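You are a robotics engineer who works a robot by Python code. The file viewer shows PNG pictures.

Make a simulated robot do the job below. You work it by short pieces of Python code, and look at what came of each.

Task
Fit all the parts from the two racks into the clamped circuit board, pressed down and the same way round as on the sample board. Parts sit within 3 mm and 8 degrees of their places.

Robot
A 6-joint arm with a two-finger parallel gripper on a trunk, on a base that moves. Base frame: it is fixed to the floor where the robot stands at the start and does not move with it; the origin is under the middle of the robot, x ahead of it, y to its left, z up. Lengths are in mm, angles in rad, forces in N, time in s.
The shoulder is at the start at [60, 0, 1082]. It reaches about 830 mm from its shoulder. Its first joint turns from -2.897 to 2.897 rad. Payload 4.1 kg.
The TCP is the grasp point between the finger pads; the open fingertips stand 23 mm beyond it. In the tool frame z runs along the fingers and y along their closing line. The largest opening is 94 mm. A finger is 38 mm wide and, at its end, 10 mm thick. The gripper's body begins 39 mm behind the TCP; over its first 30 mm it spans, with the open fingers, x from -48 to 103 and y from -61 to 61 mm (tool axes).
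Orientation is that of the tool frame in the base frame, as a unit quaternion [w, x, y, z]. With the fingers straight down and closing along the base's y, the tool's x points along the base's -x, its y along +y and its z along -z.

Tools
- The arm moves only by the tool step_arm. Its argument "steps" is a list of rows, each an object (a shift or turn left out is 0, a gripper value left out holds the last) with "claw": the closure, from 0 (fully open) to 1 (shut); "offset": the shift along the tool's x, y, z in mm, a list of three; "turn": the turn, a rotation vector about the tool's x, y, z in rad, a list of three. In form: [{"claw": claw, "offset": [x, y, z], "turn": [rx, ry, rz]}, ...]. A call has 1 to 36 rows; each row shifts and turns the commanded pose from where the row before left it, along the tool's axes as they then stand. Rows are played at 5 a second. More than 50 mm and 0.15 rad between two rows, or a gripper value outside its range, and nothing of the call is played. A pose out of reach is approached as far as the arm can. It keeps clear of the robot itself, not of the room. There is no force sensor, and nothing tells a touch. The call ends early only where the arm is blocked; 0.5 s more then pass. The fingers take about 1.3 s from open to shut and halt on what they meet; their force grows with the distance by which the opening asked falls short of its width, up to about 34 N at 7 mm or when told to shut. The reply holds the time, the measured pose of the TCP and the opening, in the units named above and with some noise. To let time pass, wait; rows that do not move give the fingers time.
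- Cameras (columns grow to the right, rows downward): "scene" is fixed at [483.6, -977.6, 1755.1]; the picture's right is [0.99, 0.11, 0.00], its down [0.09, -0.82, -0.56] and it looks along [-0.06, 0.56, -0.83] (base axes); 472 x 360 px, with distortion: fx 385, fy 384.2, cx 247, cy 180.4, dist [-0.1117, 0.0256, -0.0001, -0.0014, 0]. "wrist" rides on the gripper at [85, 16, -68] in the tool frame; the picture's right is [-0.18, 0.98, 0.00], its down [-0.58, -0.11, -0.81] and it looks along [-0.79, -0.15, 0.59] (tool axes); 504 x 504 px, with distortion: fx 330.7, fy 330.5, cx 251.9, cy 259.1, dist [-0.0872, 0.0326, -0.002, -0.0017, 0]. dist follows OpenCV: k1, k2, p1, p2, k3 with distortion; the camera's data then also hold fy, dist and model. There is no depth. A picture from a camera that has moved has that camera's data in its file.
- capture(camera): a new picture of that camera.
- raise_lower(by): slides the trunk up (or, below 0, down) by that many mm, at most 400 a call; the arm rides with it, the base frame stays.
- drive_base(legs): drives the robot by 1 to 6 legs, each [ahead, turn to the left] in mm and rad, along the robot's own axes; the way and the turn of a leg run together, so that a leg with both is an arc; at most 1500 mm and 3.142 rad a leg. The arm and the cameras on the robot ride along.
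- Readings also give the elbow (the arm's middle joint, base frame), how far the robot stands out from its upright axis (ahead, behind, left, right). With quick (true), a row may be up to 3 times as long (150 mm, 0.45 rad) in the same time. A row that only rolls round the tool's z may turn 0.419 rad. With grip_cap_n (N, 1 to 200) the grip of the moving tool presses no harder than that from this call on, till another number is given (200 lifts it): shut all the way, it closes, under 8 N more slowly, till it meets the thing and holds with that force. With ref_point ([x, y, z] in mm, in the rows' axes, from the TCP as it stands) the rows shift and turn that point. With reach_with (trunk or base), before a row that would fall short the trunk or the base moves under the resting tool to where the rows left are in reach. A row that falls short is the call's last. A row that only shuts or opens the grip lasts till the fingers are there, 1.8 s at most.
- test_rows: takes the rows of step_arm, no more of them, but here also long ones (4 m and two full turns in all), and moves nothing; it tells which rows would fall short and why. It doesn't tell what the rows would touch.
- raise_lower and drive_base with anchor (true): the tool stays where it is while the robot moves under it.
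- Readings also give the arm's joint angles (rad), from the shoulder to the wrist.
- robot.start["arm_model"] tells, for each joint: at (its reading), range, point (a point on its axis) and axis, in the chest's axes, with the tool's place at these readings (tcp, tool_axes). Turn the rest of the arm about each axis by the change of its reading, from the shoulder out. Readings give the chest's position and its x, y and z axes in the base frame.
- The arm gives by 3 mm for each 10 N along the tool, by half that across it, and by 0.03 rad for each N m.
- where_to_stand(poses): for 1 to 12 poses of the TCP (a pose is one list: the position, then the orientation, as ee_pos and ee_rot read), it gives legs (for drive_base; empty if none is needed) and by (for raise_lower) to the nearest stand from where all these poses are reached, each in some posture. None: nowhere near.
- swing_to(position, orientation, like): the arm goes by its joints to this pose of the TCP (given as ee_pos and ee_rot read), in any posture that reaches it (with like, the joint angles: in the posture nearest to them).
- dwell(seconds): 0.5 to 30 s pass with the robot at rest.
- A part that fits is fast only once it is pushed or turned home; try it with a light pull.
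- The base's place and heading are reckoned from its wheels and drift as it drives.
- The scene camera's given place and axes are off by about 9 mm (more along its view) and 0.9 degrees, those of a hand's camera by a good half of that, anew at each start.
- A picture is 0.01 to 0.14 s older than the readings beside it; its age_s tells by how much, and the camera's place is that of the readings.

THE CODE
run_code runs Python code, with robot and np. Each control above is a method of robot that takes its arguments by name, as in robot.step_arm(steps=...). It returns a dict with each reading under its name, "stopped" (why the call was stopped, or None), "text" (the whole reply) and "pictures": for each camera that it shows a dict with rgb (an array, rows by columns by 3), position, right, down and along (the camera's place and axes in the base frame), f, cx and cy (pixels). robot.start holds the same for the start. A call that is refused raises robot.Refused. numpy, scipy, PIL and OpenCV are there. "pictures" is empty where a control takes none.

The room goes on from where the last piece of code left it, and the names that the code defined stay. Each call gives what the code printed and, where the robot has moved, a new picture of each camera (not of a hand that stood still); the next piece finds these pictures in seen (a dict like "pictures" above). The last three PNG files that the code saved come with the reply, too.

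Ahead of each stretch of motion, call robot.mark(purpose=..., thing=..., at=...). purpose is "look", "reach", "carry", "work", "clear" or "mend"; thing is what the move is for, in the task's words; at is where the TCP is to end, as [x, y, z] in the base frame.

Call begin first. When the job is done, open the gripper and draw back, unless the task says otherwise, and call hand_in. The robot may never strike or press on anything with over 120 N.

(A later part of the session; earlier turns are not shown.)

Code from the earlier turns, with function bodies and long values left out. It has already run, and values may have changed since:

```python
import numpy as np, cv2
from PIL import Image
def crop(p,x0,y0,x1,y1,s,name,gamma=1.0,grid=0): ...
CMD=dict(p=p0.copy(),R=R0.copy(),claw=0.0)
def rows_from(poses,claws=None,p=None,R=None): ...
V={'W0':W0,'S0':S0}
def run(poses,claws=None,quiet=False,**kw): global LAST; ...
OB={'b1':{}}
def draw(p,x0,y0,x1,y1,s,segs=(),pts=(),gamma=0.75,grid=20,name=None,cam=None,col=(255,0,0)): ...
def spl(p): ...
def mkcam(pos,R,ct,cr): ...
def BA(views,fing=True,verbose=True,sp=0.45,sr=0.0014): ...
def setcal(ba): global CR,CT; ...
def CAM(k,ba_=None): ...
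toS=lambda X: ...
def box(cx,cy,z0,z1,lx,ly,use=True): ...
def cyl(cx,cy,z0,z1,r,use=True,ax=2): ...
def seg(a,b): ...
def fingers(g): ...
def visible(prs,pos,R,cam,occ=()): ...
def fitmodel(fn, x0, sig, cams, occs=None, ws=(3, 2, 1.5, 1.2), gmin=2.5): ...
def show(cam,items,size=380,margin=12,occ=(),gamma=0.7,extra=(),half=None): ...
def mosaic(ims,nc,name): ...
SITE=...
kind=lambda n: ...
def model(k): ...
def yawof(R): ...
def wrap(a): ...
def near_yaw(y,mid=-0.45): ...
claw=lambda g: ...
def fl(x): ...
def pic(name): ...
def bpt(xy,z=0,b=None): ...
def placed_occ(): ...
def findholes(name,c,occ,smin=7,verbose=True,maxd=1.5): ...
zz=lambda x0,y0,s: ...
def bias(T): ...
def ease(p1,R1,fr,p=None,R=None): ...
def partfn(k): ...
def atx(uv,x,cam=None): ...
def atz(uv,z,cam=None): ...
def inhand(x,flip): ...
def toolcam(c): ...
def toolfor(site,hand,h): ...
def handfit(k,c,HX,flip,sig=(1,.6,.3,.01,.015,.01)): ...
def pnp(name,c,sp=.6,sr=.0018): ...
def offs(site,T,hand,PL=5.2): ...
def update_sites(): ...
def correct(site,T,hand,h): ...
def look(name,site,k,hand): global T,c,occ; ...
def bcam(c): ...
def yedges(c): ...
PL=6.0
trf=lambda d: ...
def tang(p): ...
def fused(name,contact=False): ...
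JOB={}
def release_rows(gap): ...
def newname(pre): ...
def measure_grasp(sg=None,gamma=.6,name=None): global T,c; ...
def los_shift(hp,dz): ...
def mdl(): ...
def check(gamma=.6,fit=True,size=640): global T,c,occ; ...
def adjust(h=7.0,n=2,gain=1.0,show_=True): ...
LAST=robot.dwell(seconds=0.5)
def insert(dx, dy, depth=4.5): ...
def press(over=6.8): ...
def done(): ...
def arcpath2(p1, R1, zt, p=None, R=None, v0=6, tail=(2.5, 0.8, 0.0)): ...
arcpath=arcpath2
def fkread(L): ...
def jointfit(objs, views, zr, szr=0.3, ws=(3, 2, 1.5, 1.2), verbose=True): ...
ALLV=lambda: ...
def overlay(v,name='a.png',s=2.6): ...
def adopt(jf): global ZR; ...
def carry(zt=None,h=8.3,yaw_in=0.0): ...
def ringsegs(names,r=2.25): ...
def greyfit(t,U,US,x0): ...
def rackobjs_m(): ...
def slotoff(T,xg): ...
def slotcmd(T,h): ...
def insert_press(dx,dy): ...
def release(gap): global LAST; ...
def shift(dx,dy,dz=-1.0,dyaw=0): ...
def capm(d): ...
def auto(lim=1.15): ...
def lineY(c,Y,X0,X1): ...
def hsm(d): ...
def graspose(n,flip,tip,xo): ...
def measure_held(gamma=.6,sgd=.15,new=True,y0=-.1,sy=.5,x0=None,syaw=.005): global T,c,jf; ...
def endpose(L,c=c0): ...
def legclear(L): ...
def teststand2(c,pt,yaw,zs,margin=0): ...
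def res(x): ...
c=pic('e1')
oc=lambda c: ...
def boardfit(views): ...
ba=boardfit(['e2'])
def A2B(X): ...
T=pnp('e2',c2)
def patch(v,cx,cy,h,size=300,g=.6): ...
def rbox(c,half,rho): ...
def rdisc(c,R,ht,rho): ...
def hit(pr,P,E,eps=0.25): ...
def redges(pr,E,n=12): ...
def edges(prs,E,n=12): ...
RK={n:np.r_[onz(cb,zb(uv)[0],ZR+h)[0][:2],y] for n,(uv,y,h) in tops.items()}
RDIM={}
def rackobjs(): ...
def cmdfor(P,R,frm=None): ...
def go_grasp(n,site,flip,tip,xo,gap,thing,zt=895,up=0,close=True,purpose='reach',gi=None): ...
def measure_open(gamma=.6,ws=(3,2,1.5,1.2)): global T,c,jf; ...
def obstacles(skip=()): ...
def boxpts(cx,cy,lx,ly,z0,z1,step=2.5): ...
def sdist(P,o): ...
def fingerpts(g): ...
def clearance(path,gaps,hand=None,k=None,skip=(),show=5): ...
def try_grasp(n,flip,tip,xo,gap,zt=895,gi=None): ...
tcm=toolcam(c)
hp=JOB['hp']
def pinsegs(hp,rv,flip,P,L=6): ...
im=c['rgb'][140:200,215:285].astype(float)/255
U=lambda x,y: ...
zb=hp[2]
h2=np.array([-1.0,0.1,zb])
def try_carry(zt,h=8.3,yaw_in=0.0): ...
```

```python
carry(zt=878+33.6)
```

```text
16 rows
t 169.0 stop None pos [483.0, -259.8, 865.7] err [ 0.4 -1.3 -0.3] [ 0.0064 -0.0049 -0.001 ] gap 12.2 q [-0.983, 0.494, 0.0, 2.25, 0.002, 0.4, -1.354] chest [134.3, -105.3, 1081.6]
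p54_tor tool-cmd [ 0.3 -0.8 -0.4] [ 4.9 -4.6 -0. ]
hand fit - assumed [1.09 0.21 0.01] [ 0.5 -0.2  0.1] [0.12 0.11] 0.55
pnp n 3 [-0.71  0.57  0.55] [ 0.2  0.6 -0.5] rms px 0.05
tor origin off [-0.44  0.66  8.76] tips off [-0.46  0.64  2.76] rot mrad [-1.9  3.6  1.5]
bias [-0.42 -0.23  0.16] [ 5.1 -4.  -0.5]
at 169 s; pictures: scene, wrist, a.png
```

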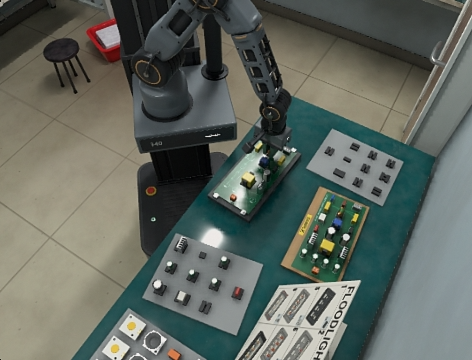

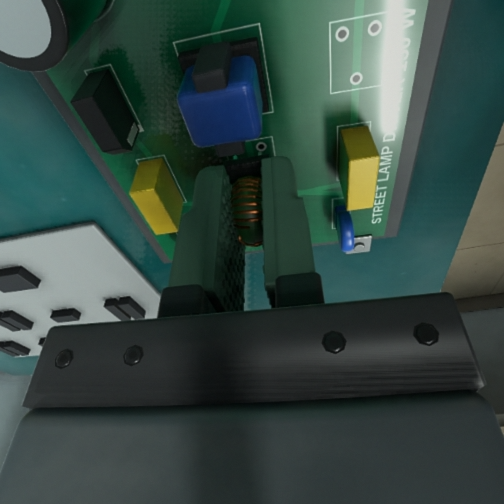

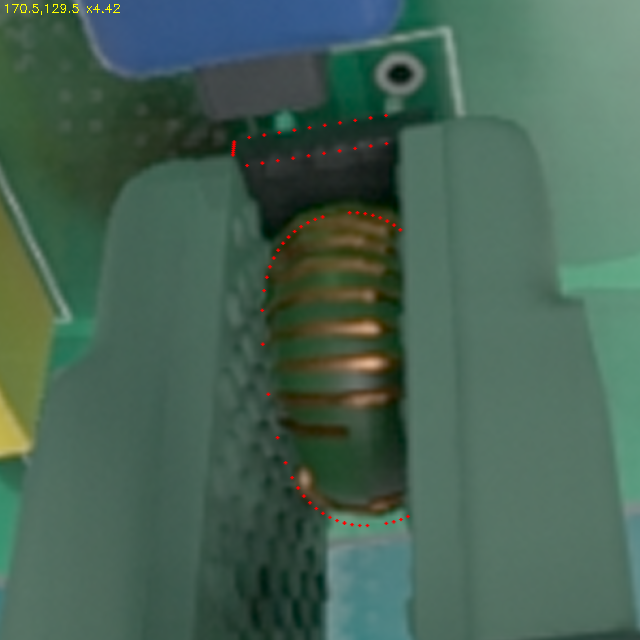

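```python
def pinview(P,box_,s=14,gamma=.6,holes=None,name='b.png',L=6):
    J=JOB; hp_,hR=inhand(J['HX'],J['flip']); Po=T[0]+T[1]@hp_; Ro=T[1]@hR
    segs=[(Po+Ro@[x,y,0],Po+Ro@[x,y,-L]) for x,y in P]
    hs_=holes or [n for n in ba['holes'] if n.split('.')[0]==J['site']]
    draw(c,*box_,s,segs=segs+ringsegs(hs_),gamma=gamma,name=name,grid=10)
print([n for n in OB['p54_tor']])
pinview([(10,-5),(10,5)],(215,130,285,180))
crop(c,215,130,285,180,14,'a.png',.6,10)
```

```text
['Brel.0', 'Brel.1', 'Brel.2']
at 169 s; pictures: b.png, a.png
```

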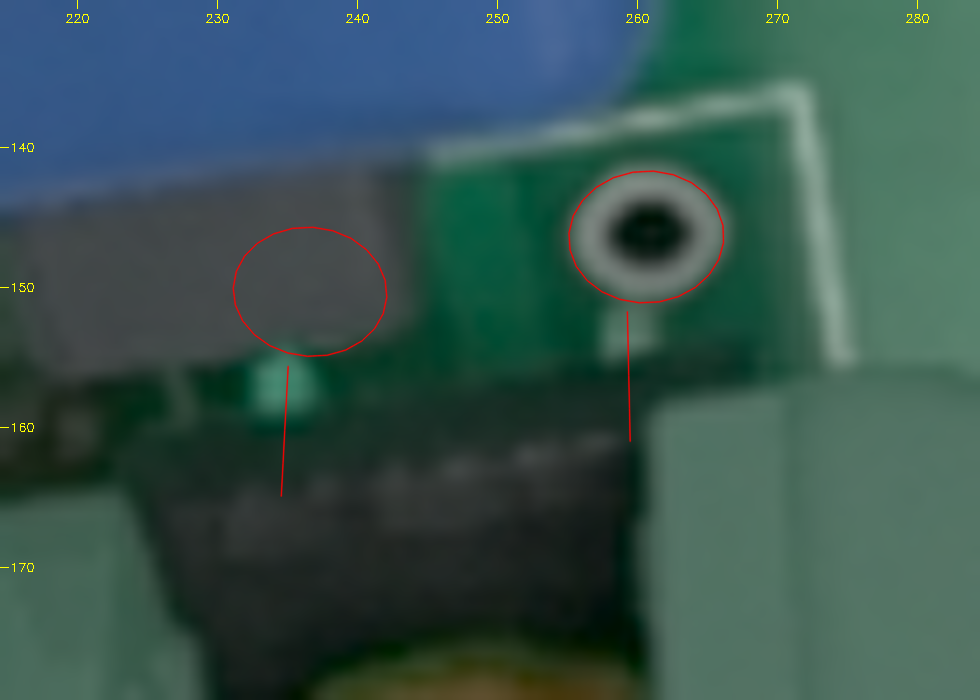

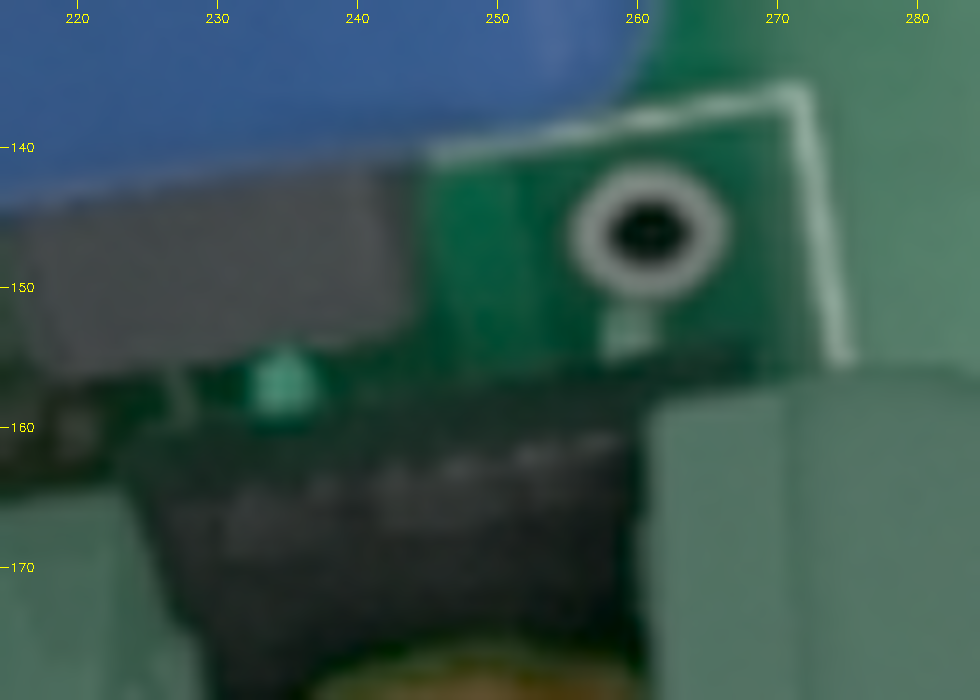

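```python
auto()
```

```text
t 170.3 stop None pos [481.6, -258.3, 861.1] err [-0.5  0.3  2.3] [ 0.0098 -0.0029 -0.001 ] gap 12.2 q [-0.981, 0.51, 0.0, 2.248, 0.01, 0.386, -1.363] chest [134.0, -105.0, 1081.7]
p55_tor tool-cmd [0.4 0.1 2.1] [ 8.  -3.5 -0.7]
hand fit - assumed [0.62 0.09 0.01] [-0.2 -0.8  0.4] [0.11 0.12] 0.61
pnp n 3 [-0.77 -0.03  0.24] [-0.   0.4 -0.1] rms px 0.04
tor origin off [-0.49  0.05  3.67] tips off [-0.52  0.03 -2.33] rot mrad [-4.1  5.7  1.2]
bias [-0.33  0.06  2.33] [ 7.9 -3.1 -0.8]
t 171.0 stop None pos [481.5, -258.9, 856.6] err [-0.6 -0.3  7.2] [ 0.0019 -0.0052  0.0018] gap 12.2 q [-0.984, 0.525, 0.0, 2.244, -0.007, 0.372, -1.342] chest [133.0, -104.5, 1081.5]
p56_tor tool-cmd [0.2 0.6 7.4] [ 0.9 -4.8  0.4]
hand fit - assumed [0.93 0.17 0.01] [ 0.1 -1.   0.4] [0.12 0.12] 0.53
pnp n 3 [-0.55 -0.25  0.12] [-0.1  0.4 -0.5] rms px 0.09
tor origin off [-0.56  0.04 -0.5 ] tips off [-0.56  0.04 -6.5 ] rot mrad [0.4 0.  1.9]
bias [-0.35  0.37  7.51] [ 0.8 -4.4 -0.1]
at 171 s; pictures: scene, wrist, a.png
```

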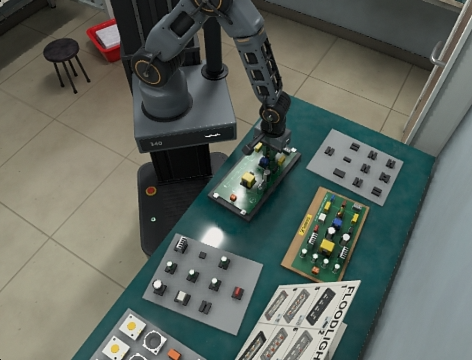

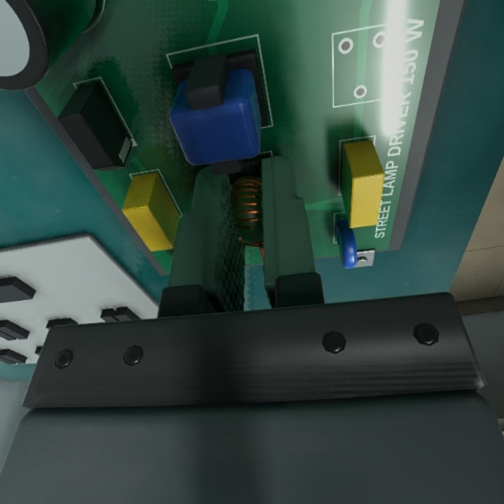

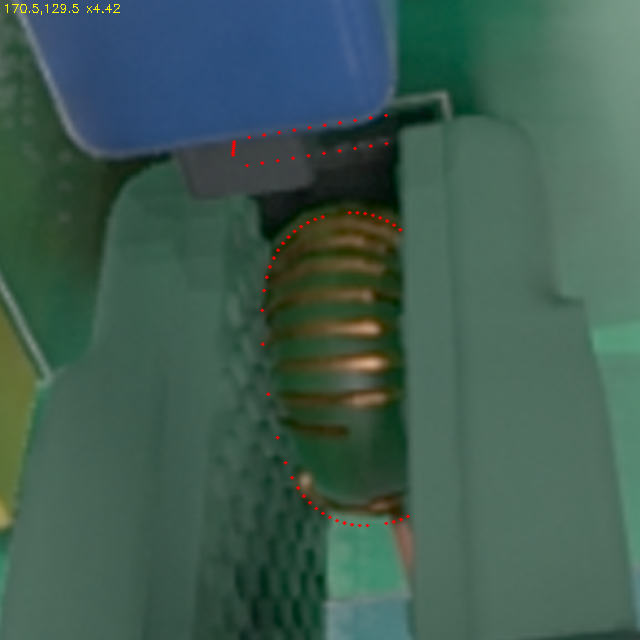

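```python
release(21)
try_grasp('red',1,6,0,21,895)
```

```text
t 171.9 stop None pos [481.9, -259.5, 855.5] err [-0.2 -0.9  0.5] [ 0.0019 -0.0052 -0.0027] gap 21.2 q [-0.983, 0.527, 0.0, 2.246, -0.007, 0.37, -1.346] chest [134.1, -105.5, 1081.5]
placed ['y2', 'org', 'tr', 'blu', 'y1', 'fus', 'grey', 'br', 'C2', 'hs2', 'var', 'tor']
tool yaw 1.32 opening at 4 every row is in reach
17 rows; clear [('f:Btor', (2.1, 1.5)), ('f:Bblu', (6.1, 1.25)), ('f:Rred', (6.2, 14.25)), ('f:Bfus', (10.6, 0)), ('f:BC2', (11.6, 3.75)), ('f:Bvar', (14.8, 0)), ('f:Btr', (14.9, 4))]
at 172 s; pictures: scene, wrist
```

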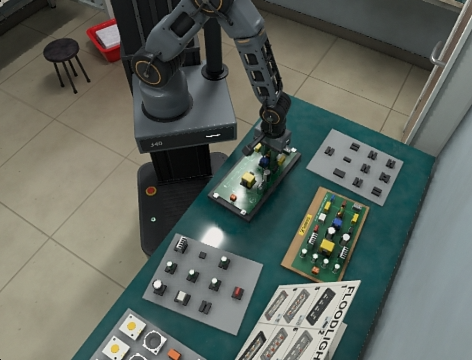

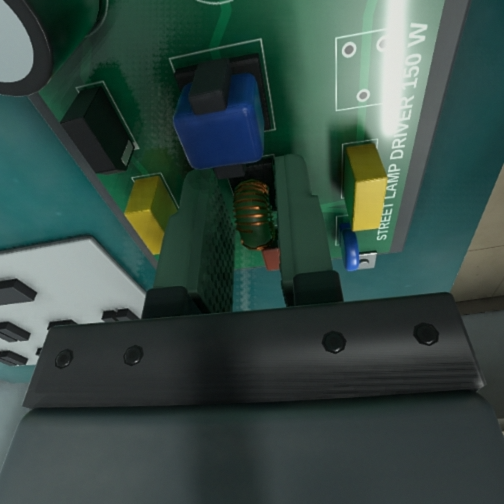

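```python
go_grasp('red','red',1,6,0,21,'red capacitor',zt=900,close=False)
measure_open()
```

```text
17 rows, opening set at 4
t 175.6 stop None pos [432.6, -689.9, 841.8] err [-0.9 -0.5  0.1] [-0.0018 -0.0036 -0.004 ] gap 21.2 q [-0.187, 1.14, 0.0, 1.031, -0.002, 0.967, -2.396] chest [134.0, -105.6, 1081.6]
g57_red tool-cmd [-0.5 -1.1  1. ] [-2.  -3.  -3.4]
ZR 812.47 tool-cmd [ 0.28 -0.83  0.29] read corr [ 0.75  0.3  -0.7 ] ['red', 'c4', 'c1', 'Rvar', 'Rred', 'Rc1', 'Rc4']
in tool [ 0.01  1.17 29.52] [ 0.7 -2.7 12. ] dims [19.9  8.8 15.9  3. ] vs rails [0.01 0.01]
at 176 s; pictures: scene, wrist, a.png
```

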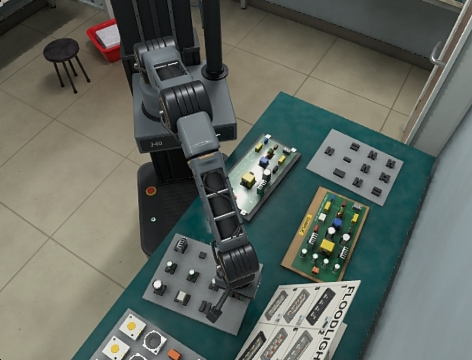

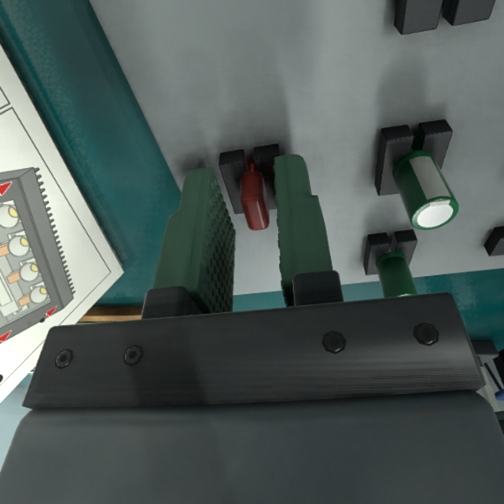

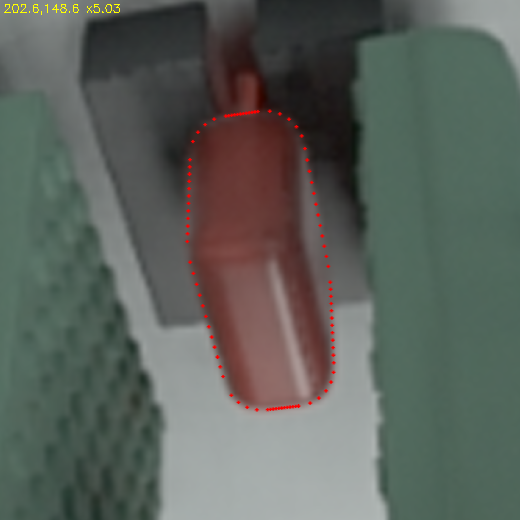

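```python
run([(CMD['p'],CMD['R'])],[1.0])
measure_held(sgd=.15,gamma=.6)
tcm=toolcam(c)
print({n:(np.array(xy)-SITE['red']).round(2) for n,xy in ba['holes'].items() if n.startswith('red')})
P=[np.array(xy)-SITE['red'] for n,xy in ba['holes'].items() if n.startswith('red')]
draw(tcm,215,135,285,195,14,segs=pinsegs(JOB['hp'],JOB['rv'],1,P),gamma=.6,name='b.png',grid=10);
```

```text
t 176.4 stop None pos [432.7, -690.0, 841.7] err [-0.8 -0.6  0. ] [-0.0018 -0.0036 -0.004 ] gap 7.9 q [-0.187, 1.141, 0.0, 1.03, -0.002, 0.967, -2.396] chest [134.0, -105.6, 1081.7]
h58_red tool-cmd [-0.4 -1.2  0.9] [-2.  -3.  -3.4]
ZR 812.62 tool-cmd [ 0.17 -1.03  0.39] read corr [ 0.55  0.2  -0.5 ] ['c4', 'c1', 'Rvar', 'Rred', 'Rc1', 'Rc4'] gap 7.9
before closing [-0.09  1.28 29.47] [ 0.3 -3.1 12.6]
held [-0.7   0.24 29.47] [-0.1 -3.   2. ] dims [19.78  8.78 15.87  3.15] [0.12 0.11] 0.51
{'red.0': array([ 7.47, -0.01]), 'red.1': array([-7.47,  0.01])}
at 176 s; pictures: scene, wrist, a.png, b.png
```

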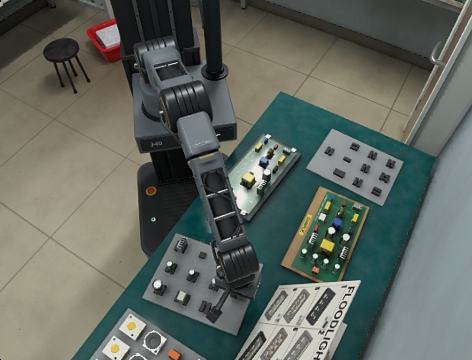

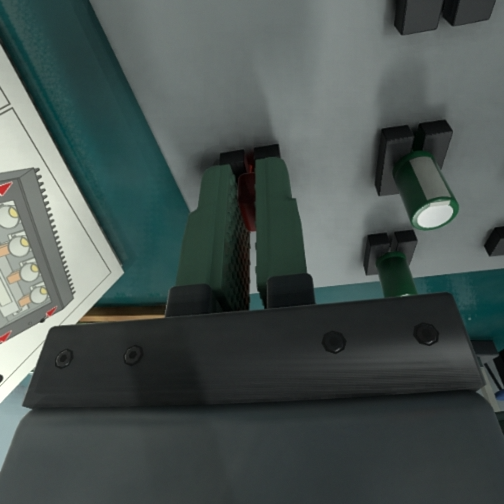

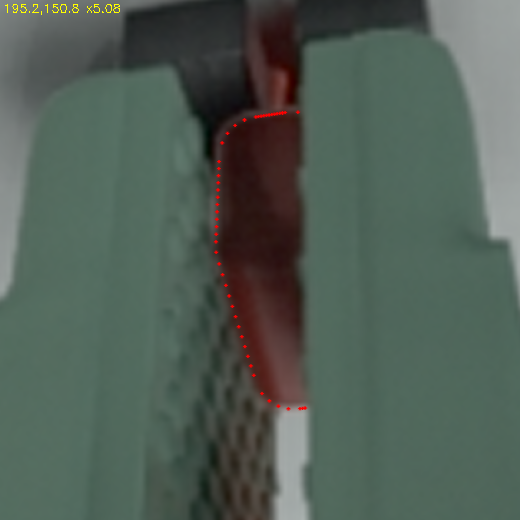

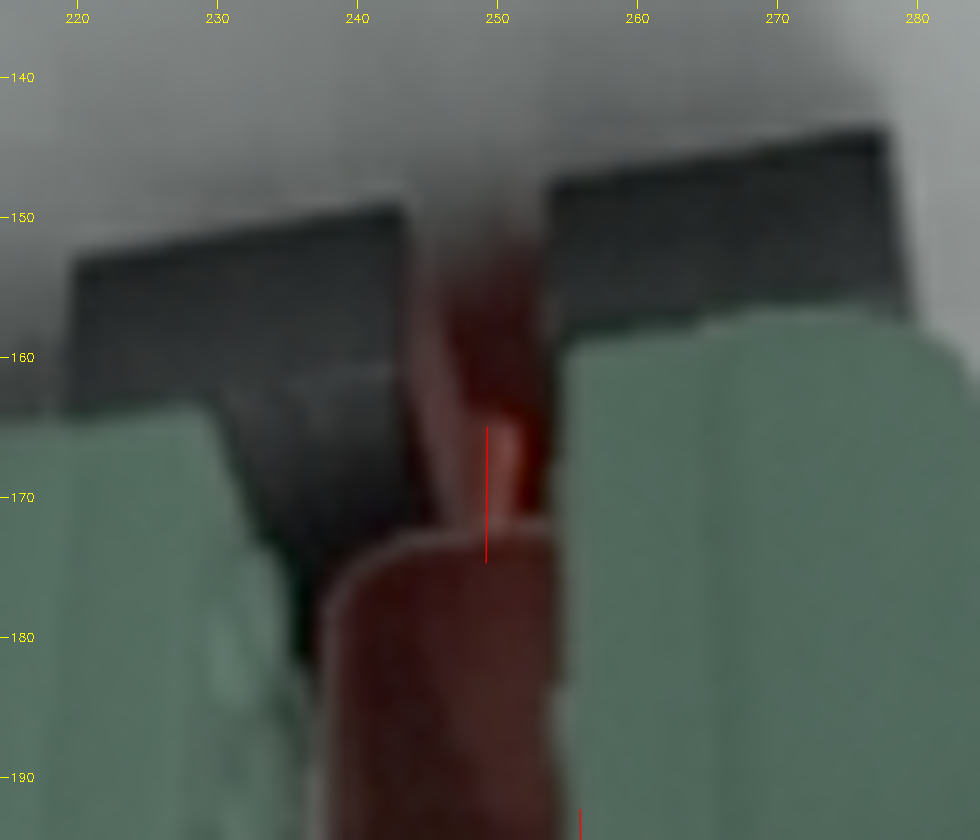

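```python
JOB['hp'][1]=0.1
b=try_carry(876+29.5)
if min(v[0] for v in b.values())>4: carry(zt=876+29.5)
```

```text
every row is in reach
17 rows; clear [('p:Btr', (12.6, 10.25)), ('f:Btr', (14.8, 17)), ('f:Bblu', (20.1, 17)), ('p:Borg', (31.2, 8.75)), ('f:Bhs2', (32.0, 9)), ('p:Bblu', (33.8, 16.5)), ('p:clamp', (35.9, 7.75)), ('p:Bhs2', (36.3, 9))]
16 rows
t 179.9 stop None pos [407.8, -304.6, 862.3] err [0.9 1.2 0.4] [-0.0021  0.0004  0.0035] gap 7.9 q [-0.759, 0.422, 0.0, 2.426, -0.023, 0.297, -1.559] chest [134.1, -105.6, 1081.6]
p59_red tool-cmd [1.3 0.5 0.8] [-1.6  0.8  3.9]
hand fit - assumed [1.38 0.49 0.01] [ 1.1  0.2 -2.1] [0.1  0.07] 0.54
pnp n 5 [-0.67 -0.42  0.19] [-0.1  0.1 -0.5] rms px 0.04
red origin off [-0.8   1.72  9.56] tips off [-0.77  1.7   3.56] rot mrad [-2.9 -4.7  5.4]
bias [0.59 0.07 0.96] [-1.7  0.8  3.4]
at 180 s; pictures: scene, wrist, a.png
```

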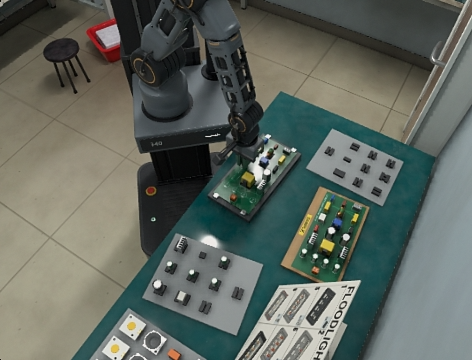

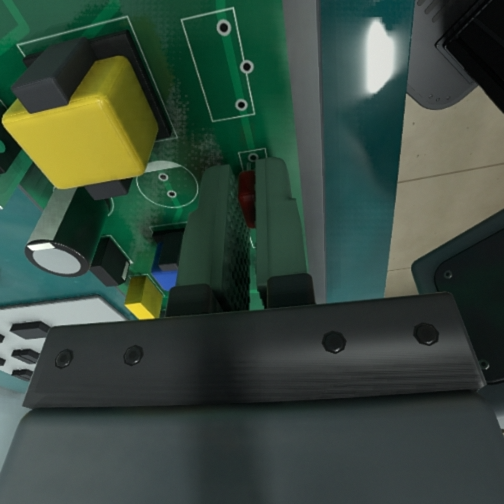

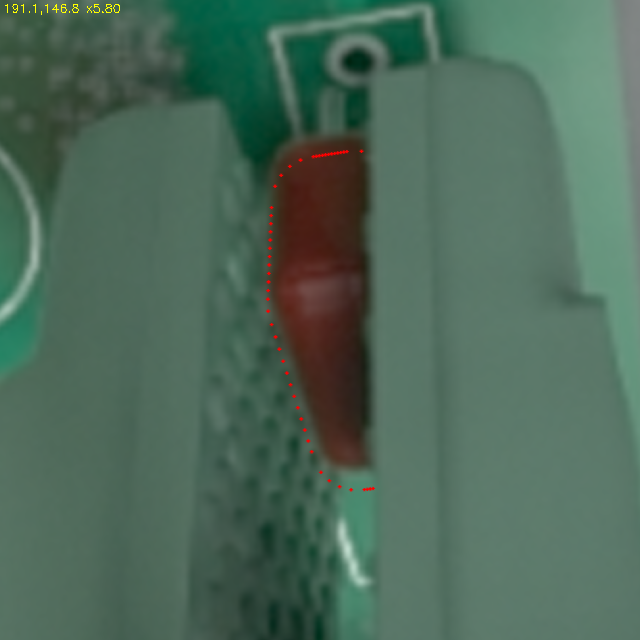

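```python
name='p59_red'; t=toolcam(c); oc=[(fingers(c['gap']+3.0),np.zeros(3),np.eye(3))]
cH=V['h58_red']; tH=toolcam(cH)
fn=lambda x:(mdl(),)+inhand(x,1)
for nm,cam in(('rack',tH),('now',t)):
  for sg in[(2,.6,.05,.004,.004,.004),(.05,.6,2,.004,.004,.004),(2,.6,2,.004,.004,.004),(2,.6,2,.004,.1,.004)]:
    x0=JOB['HX'].copy(); 
    if nm=='now': x0[0]+=.7*(sg[0]>1); x0[2]+=1.*(sg[2]>1)
    x,sd,e=fitmodel(fn,x0,sg,[cam],[oc]); print(nm,x[:3].round(2),(x[3:]*1e3).round(1),sd.round(3),e)
A=[(cv2.resize(k['rgb'][150:240,228:268].astype(np.float32)/255,None,fx=11,fy=11,interpolation=cv2.INTER_CUBIC).clip(0,1)**.5*255).astype(np.uint8) for k in(cH,c)]
A=np.hstack(A).copy()
for v in range(155,240,5): 
    Y=int((v-150+.5)*11); cv2.line(A,(425,Y),(455,Y),(255,255,0),1); cv2.putText(A,str(v),(395,Y+4),0,.4,(255,255,0))
Image.fromarray(A).save('a.png')
```

```text
rack [-0.71  0.25 29.48] [-0.3 -3.   1.1] [0.098 0.078 0.05  0.004 0.004 0.004] 0.51
rack [-0.71  0.25 29.5 ] [-0.3 -2.8  1.1] [0.05  0.079 0.117 0.004 0.004 0.004] 0.51
rack [-1.27  0.11 30.13] [-0.3 -3.1  1.1] [0.428 0.136 0.465 0.004 0.004 0.004] 0.48
rack [-1.13  0.11 30.03] [-0.3  3.7  1.2] [0.945 0.178 0.705 0.004 0.051 0.004] 0.51
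now [ 0.69  0.6  29.48] [ 1.1 -2.7 -2.1] [0.1   0.073 0.05  0.004 0.004 0.004] 0.54
now [-0.71  0.2  31.22] [ 0.8 -2.6 -1.6] [0.05  0.071 0.104 0.004 0.004 0.004] 0.44
now [-0.87  0.15 31.4 ] [ 0.8 -2.8 -1.6] [0.44  0.137 0.488 0.004 0.004 0.004] 0.43
now [-0.25  0.22 31.01] [ 0.8 35.5 -1.4] [0.928 0.173 0.73  0.004 0.046 0.004] 0.42
at 180 s; pictures: a.png
```

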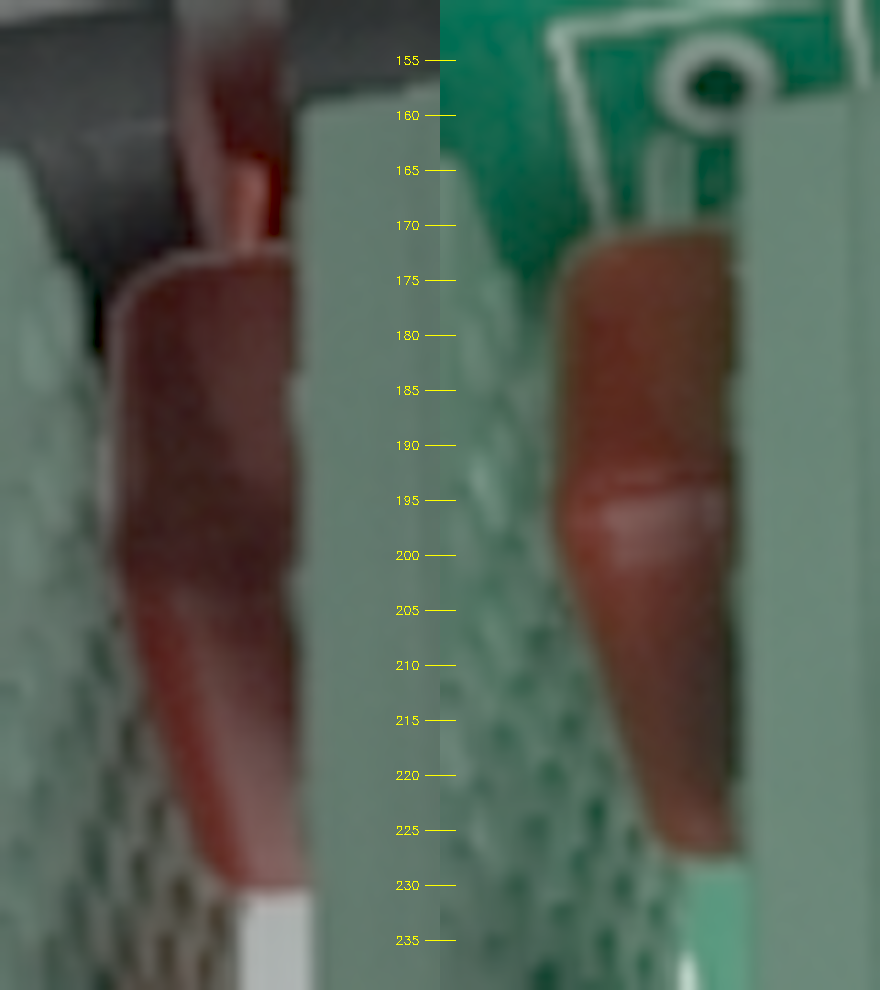

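```python
JOB['HX'][:3]=[-0.45,0.1,30.8]; JOB['hp']=JOB['HX'][:3].copy()
JOB['off']=offs('red',T,inhand(JOB['HX'],1),PL)
pinview(P,(225,140,285,190),name='b.png')
auto()
```

```text
red origin off [-0.53  1.72  8.23] tips off [-0.51  1.7   2.23] rot mrad [-2.9 -4.7  5.4]
t 180.5 stop None pos [406.6, -305.3, 861.1] err [1.2 0.3 0.1] [-0.0003  0.0015  0.0035] gap 7.9 q [-0.756, 0.426, 0.0, 2.429, -0.023, 0.291, -1.56] chest [134.0, -105.5, 1081.7]
p60_red tool-cmd [ 0.5 -0.1  0.6] [-0.4  2.8  3.3]
hand fit - assumed [0.13 0.22 0.  ] [ 0.6  0.3 -1.5] [0.09 0.07] 0.44
pnp n 5 [-0.27 -0.01  0.18] [-0.   0.1 -0.3] rms px 0.03
red origin off [ 0.21 -0.    7.11] tips off [ 0.23 -0.03  1.11] rot mrad [-5.4 -4.5  4.9]
bias [ 0.21 -0.08  0.76] [-0.4  2.9  2.9]
t 181.4 stop None pos [406.0, -306.2, 858.3] err [ 0.5 -0.8  2.9] [-0.0003  0.0015  0.0017] gap 7.9 q [-0.756, 0.438, 0.0, 2.428, -0.023, 0.278, -1.559] chest [133.9, -105.4, 1081.7]
p61_red tool-cmd [ 0.8 -0.4  3.1] [-1.7  0.8  1.7]
hand fit - assumed [0.15 0.21 0.  ] [ 0.8  0.1 -1.2] [0.09 0.07] 0.46
pnp n 5 [-0.61  0.47 -0.18] [0.2 0.4 0.1] rms px 0.04
red origin off [-0.01 -0.03  3.61] tips off [ 0.02 -0.05 -2.39] rot mrad [-3.4 -4.7  3.8]
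bias [0.16 0.03 2.87] [-1.5  1.2  1.9]
t 182.2 stop None pos [405.9, -305.0, 854.0] err [0.4 0.4 7.4] [-0.0011 -0.0013  0.0018] gap 7.9 q [-0.757, 0.456, 0.0, 2.424, -0.024, 0.265, -1.557] chest [134.4, -104.4, 1081.3]
p62_red tool-cmd [0.5 0.5 7.4] [-1.4 -0.   2.5]
hand fit - assumed [0.23 0.24 0.  ] [-0.1  0.1 -0.7] [0.08 0.07] 0.32
pnp n 5 [-0.38 -0.4   0.43] [-0.1 -0.  -0.2] rms px 0.05
red origin off [-0.07 -0.04 -0.15] tips off [-0.05 -0.05 -6.15] rot mrad [-2.3 -4.1  4.4]
bias [0.15 0.09 7.85] [-1.5 -0.1  2.4]
at 182 s; pictures: scene, wrist, b.png, a.png
```

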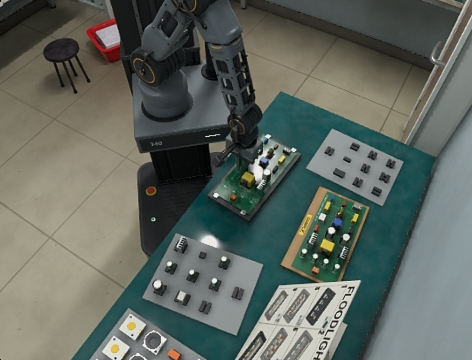

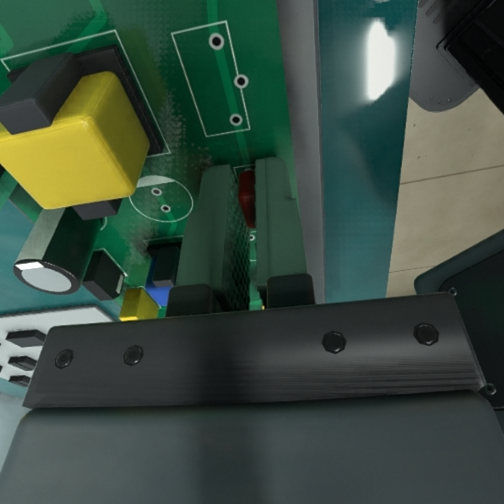

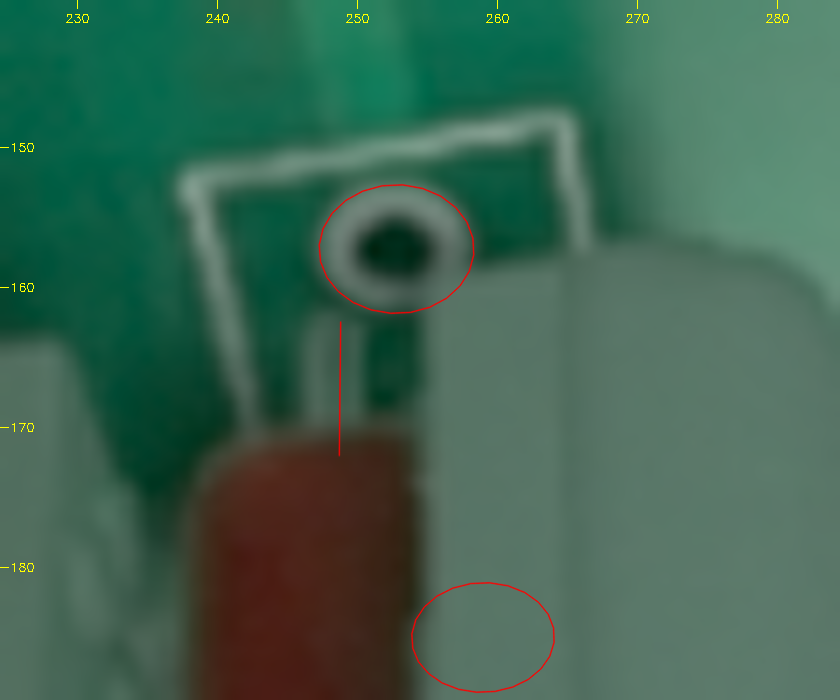

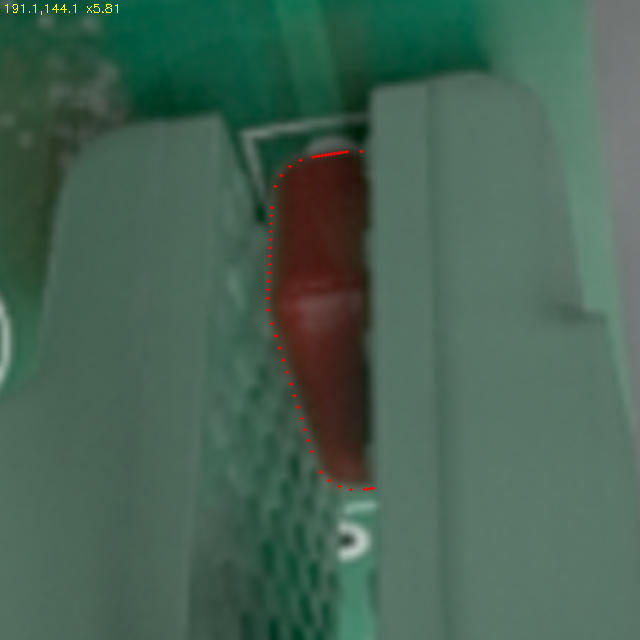

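```python
release(26)
print(RK['rel'],RDIM['rel'],{n:(np.array(xy)-SITE['rel']).round(2) for n,xy in ba['holes'].items() if n.startswith('rel')})
try_grasp('rel',1,6,0,26,895)
```

```text
t 183.1 stop None pos [406.8, -305.4, 852.5] err [ 1.3  0.  -0.1] [-0.0021  0.0004  0.0035] gap 25.9 q [-0.757, 0.457, 0.0, 2.426, -0.026, 0.26, -1.555] chest [134.9, -106.2, 1081.9]
placed ['y2', 'org', 'tr', 'blu', 'y1', 'fus', 'grey', 'br', 'C2', 'hs2', 'var', 'tor', 'red']
[ 296.69869149 -717.98096701   -1.82794126] [np.float64(20.654432967658842), np.float64(15.685188685125983), np.float64(15.674188142594469)] {'rel.0': array([ 7.47, -5.01]), 'rel.1': array([7.49, 4.98]), 'rel.2': array([-7.48,  0.01])}
tool yaw 1.31 opening at 4 every row is in reach
17 rows; clear [('f:Rrel', (5.0, 17)), ('f:Bred', (7.5, 0.75)), ('f:Btr', (8.3, 1.75)), ('f:Bblu', (14.9, 0)), ('f:RC', (23.7, 17)), ('f:Borg', (31.8, 4.75)), ('f:Rc3', (32.5, 11.25))]
at 183 s; pictures: scene, wrist
```

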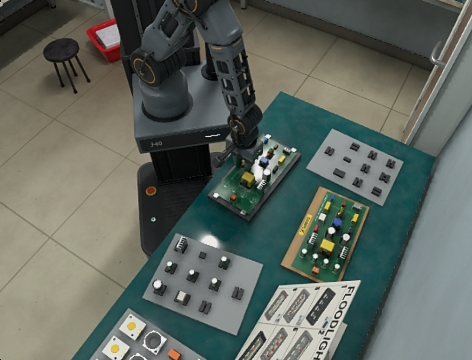

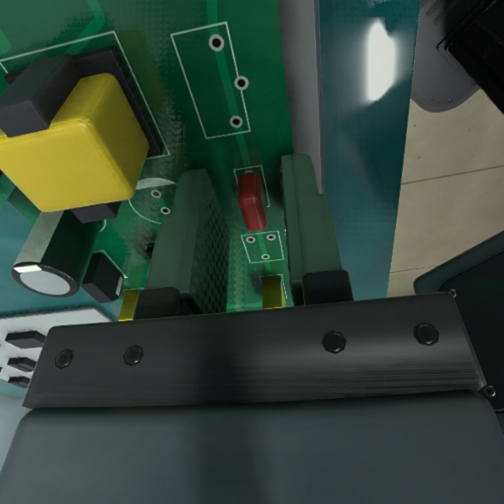

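```python
_cmdfor=cmdfor
def cmdfor(P,R,frm=None):
    p,Rc_=_cmdfor(P,R)
    if P[1]<-540: p=p+np.array([-0.9,0.2,0])
    return p,Rc_
go_grasp('rel','rel',1,6,0,26,'white relay',zt=895,close=False)
measure_open()
```

```text
17 rows, opening set at 4
t 186.8 stop None pos [297.5, -718.0, 843.0] err [ 1.1 -0.7  1.1] [ 0.0026 -0.0028 -0.0015] gap 25.9 q [0.049, 1.059, 0.0, 1.194, -0.002, 0.89, -2.632] chest [134.9, -106.3, 1082.0]
g63_rel tool-cmd [ 1.5 -0.4  0.5] [ 2.3 -2.7 -0.4]
ZR 812.71 tool-cmd [ 0.34 -0.69  0.29] read corr [-1.17 -0.31 -0.19] ['rel', 'C', 'c3', 'c2', 'Rvar', 'RC', 'Rred', 'Rc2', 'Rc3', 'Rc4', 'Rrel']
in tool [-0.   -0.12 29.5 ] [1.4 0.5 1.9] dims [20.6 15.7 15.7] vs rails [-0.14 -0.11]
at 187 s; pictures: scene, wrist, a.png
```

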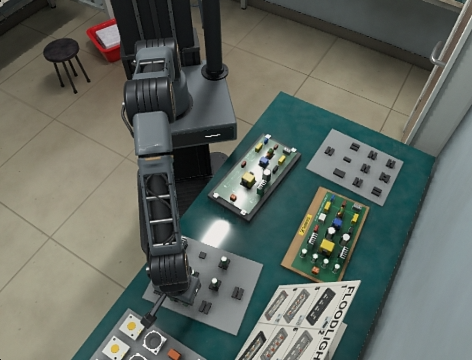

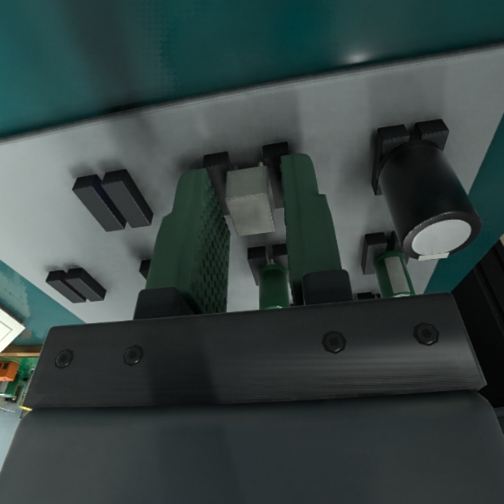

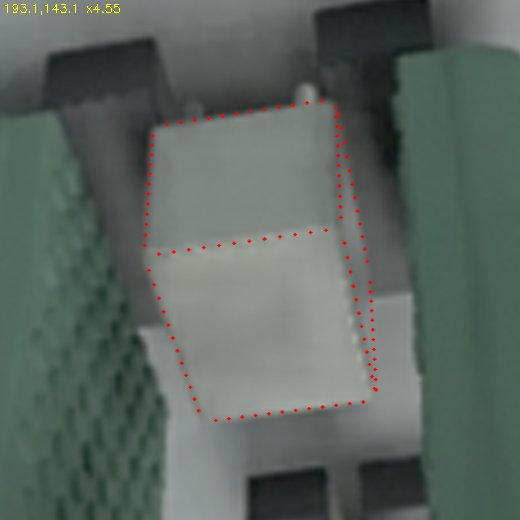

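```python
run([(CMD['p'],CMD['R'])],[1.0])
measure_held(sgd=.1,gamma=.7)
b=try_carry(876+29.5)
```

```text
t 187.8 stop None pos [297.5, -718.1, 842.9] err [ 1.1 -0.8  1. ] [ 0.0026 -0.0028 -0.0015] gap 14.9 q [0.049, 1.059, 0.0, 1.194, -0.002, 0.89, -2.632] chest [134.9, -106.3, 1082.1]
h64_rel tool-cmd [ 1.5 -0.4  0.4] [ 2.3 -2.7 -0.4]
ZR 812.83 tool-cmd [ 0.56 -0.68  0.28] read corr [-0.95 -0.25 -0.1 ] ['C', 'c4', 'c2', 'Rvar', 'RC', 'Rred', 'Rc2', 'Rc3', 'Rc4', 'Rrel'] gap 14.9
before closing [ 0.01 -0.05 29.37] [1.8 0.5 2. ]
held [-0.06  0.21 29.37] [0.5 0.4 0.2] dims [20.62 15.67 15.67] [0.09 0.08] 0.45
every row is in reach
19 rows; clear [('f:By1', (7.7, 19)), ('f:Bred', (10.2, 19)), ('f:Bblu', (11.1, 19)), ('p:Btr', (13.1, 11)), ('f:Btor', (15.1, 19)), ('p:By1', (15.7, 15)), ('p:Bred', (18.7, 15.5)), ('p:Bblu', (23.0, 18.75))]
at 188 s; pictures: scene, wrist, a.png
```

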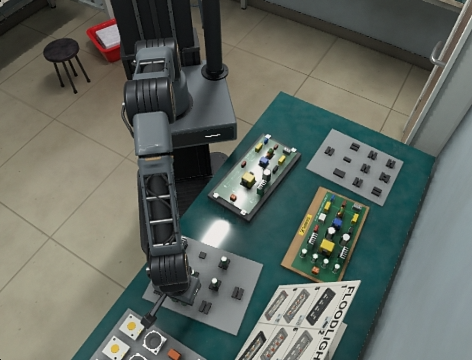

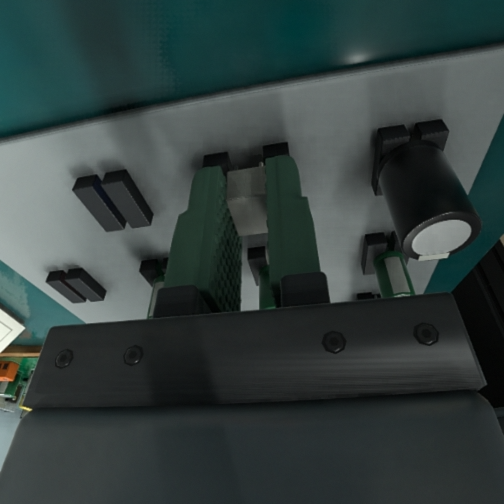

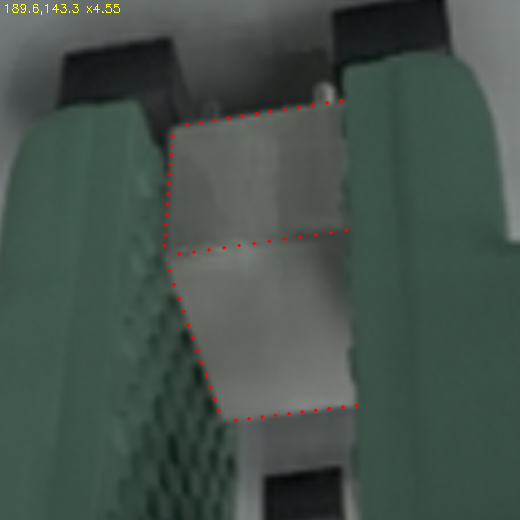

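```python
JOB['hp'][1]=0.05
carry(zt=876+29.4)
pinview([(7.5,-5),(7.5,5)],(215,135,285,190),name='b.png')
```

```text
18 rows
t 191.7 stop None pos [427.7, -272.4, 862.3] err [-0.  -0.3  0.5] [-0.0041  0.0004 -0.001 ] gap 14.9 q [-0.892, 0.431, 0.0, 2.412, -0.014, 0.3, -1.428] chest [135.0, -106.2, 1082.0]
p65_rel tool-cmd [-0.1 -0.1  0.5] [-4.1  1.3 -2.1]
hand fit - assumed [ 0.04  0.12 -0.  ] [ 0.9 -0.9  0.3] [0.08 0.07] 0.44
pnp n 3 [0.24 0.23 0.08] [ 0.4  0.  -0.5] rms px 0.04
rel origin off [-0.7   1.28  9.16] tips off [-0.66  1.26  3.16] rot mrad [-2.3 -6.7 -0.6]
bias [0.14 0.14 0.56] [-3.7  1.3 -2.6]
at 192 s; pictures: scene, wrist, a.png, b.png
```

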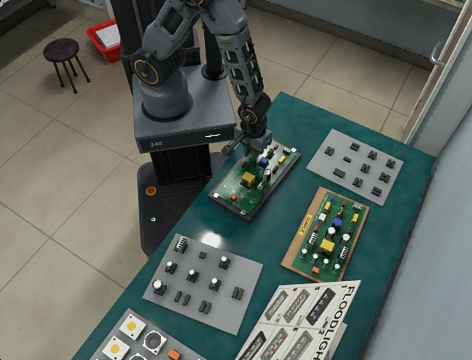

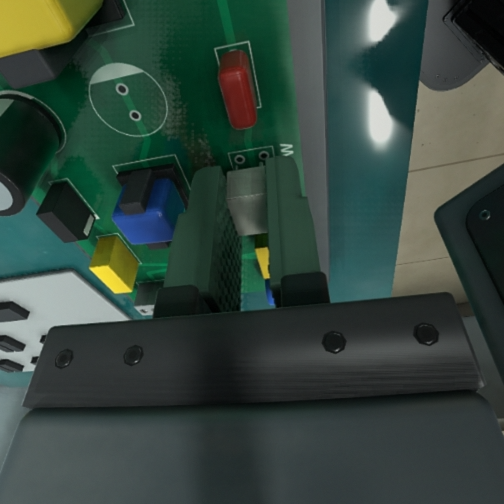

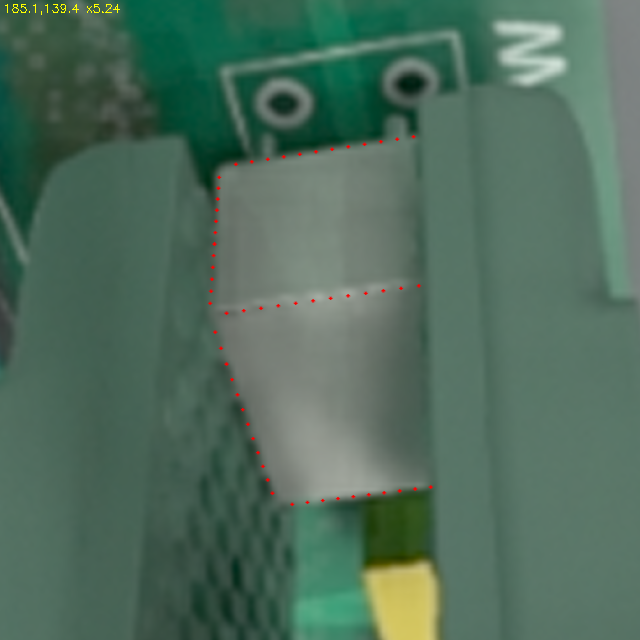

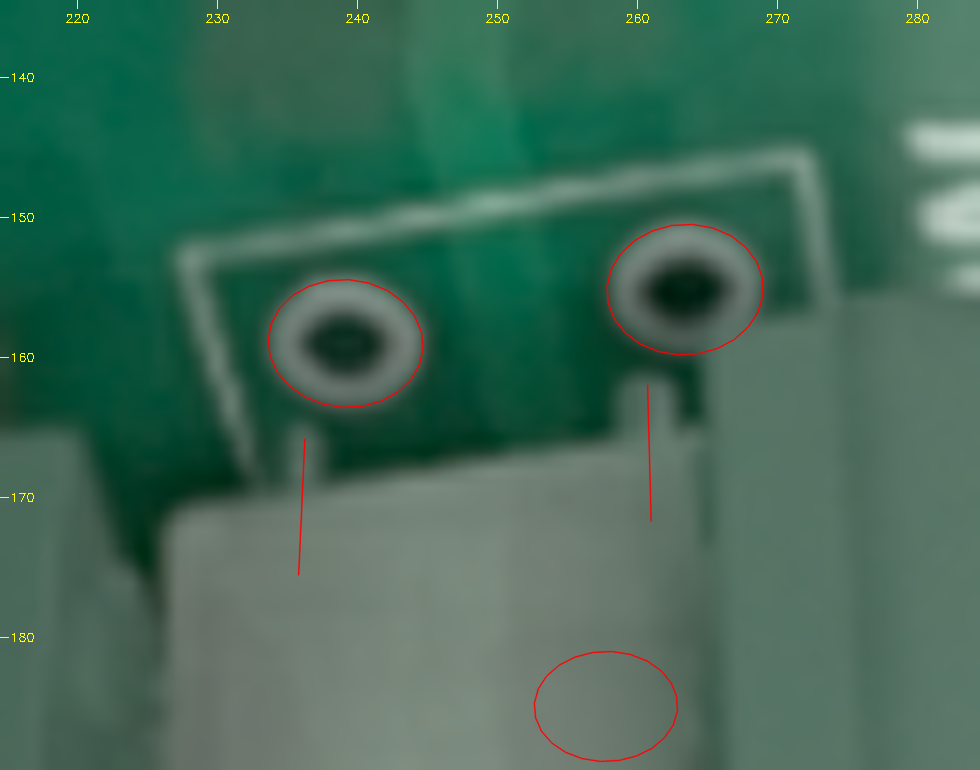

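```python
auto()
```

```text
t 192.3 stop None pos [425.9, -272.6, 861.0] err [-0.7 -0.5  1.1] [-0.0041  0.0004 -0.001 ] gap 14.9 q [-0.89, 0.435, 0.0, 2.416, -0.014, 0.293, -1.429] chest [135.0, -106.2, 1082.0]
p66_rel tool-cmd [ 0.1 -0.5  0.9] [-3.8  0.4 -1.3]
hand fit - assumed [ 0.03  0.12 -0.  ] [ 0.9 -0.9  0.2] [0.08 0.07] 0.43
pnp n 2 [-0.02  0.65  0.12] [ 0.2 -0.   0. ] rms px 0.03
rel origin off [-0.16  0.28  7.78] tips off [-0.13  0.28  1.78] rot mrad [-1.6 -6.1  0.7]
bias [0.09 0.15 1.04] [-3.6  0.3 -1.3]
t 193.6 stop None pos [427.8, -271.4, 856.7] err [1.4 0.7 3. ] [-0.0024  0.0014 -0.001 ] gap 14.9 q [-0.888, 0.45, 0.0, 2.412, -0.007, 0.283, -1.438] chest [134.7, -105.8, 1082.1]
p67_rel tool-cmd [0.9 0.7 3. ] [-1.5  1.1 -1.4]
hand fit - assumed [-0.02  0.13  0.  ] [ 0.6 -0.5  0.7] [0.08 0.07] 0.4
pnp n 2 [-0.46 -0.29 -0.2 ] [ 0.1  0.1 -0.3] rms px 0.05
rel origin off [-0.5   0.17  3.21] tips off [-0.47  0.15 -2.79] rot mrad [-3.4 -4.6  0.3]
bias [0.41 0.43 2.75] [-1.4  1.2 -1.7]
t 194.4 stop None pos [427.7, -271.2, 852.9] err [1.3 0.9 7.7] [ 0.0014 -0.001  -0.001 ] gap 14.9 q [-0.888, 0.466, 0.0, 2.41, -0.005, 0.267, -1.44] chest [133.8, -105.1, 1082.2]
p68_rel tool-cmd [1.4 0.5 7.6] [-0.  -0.7 -1. ]
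hand fit - assumed [ 0.77  0.19 -0.  ] [-0.2  0.5  1.8] [0.09 0.08] 0.58
pnp n 2 [-0.87 -0.13 -0.4 ] [ 0.2  0.2 -0.4] rms px 0.07
rel origin off [-0.58  0.28 -0.78] tips off [-0.57  0.26 -6.78] rot mrad [-2.7 -2.4  0.6]
bias [0.5  0.41 7.22] [ 0.2 -0.5 -1.4]
at 194 s; pictures: scene, wrist, a.png
```

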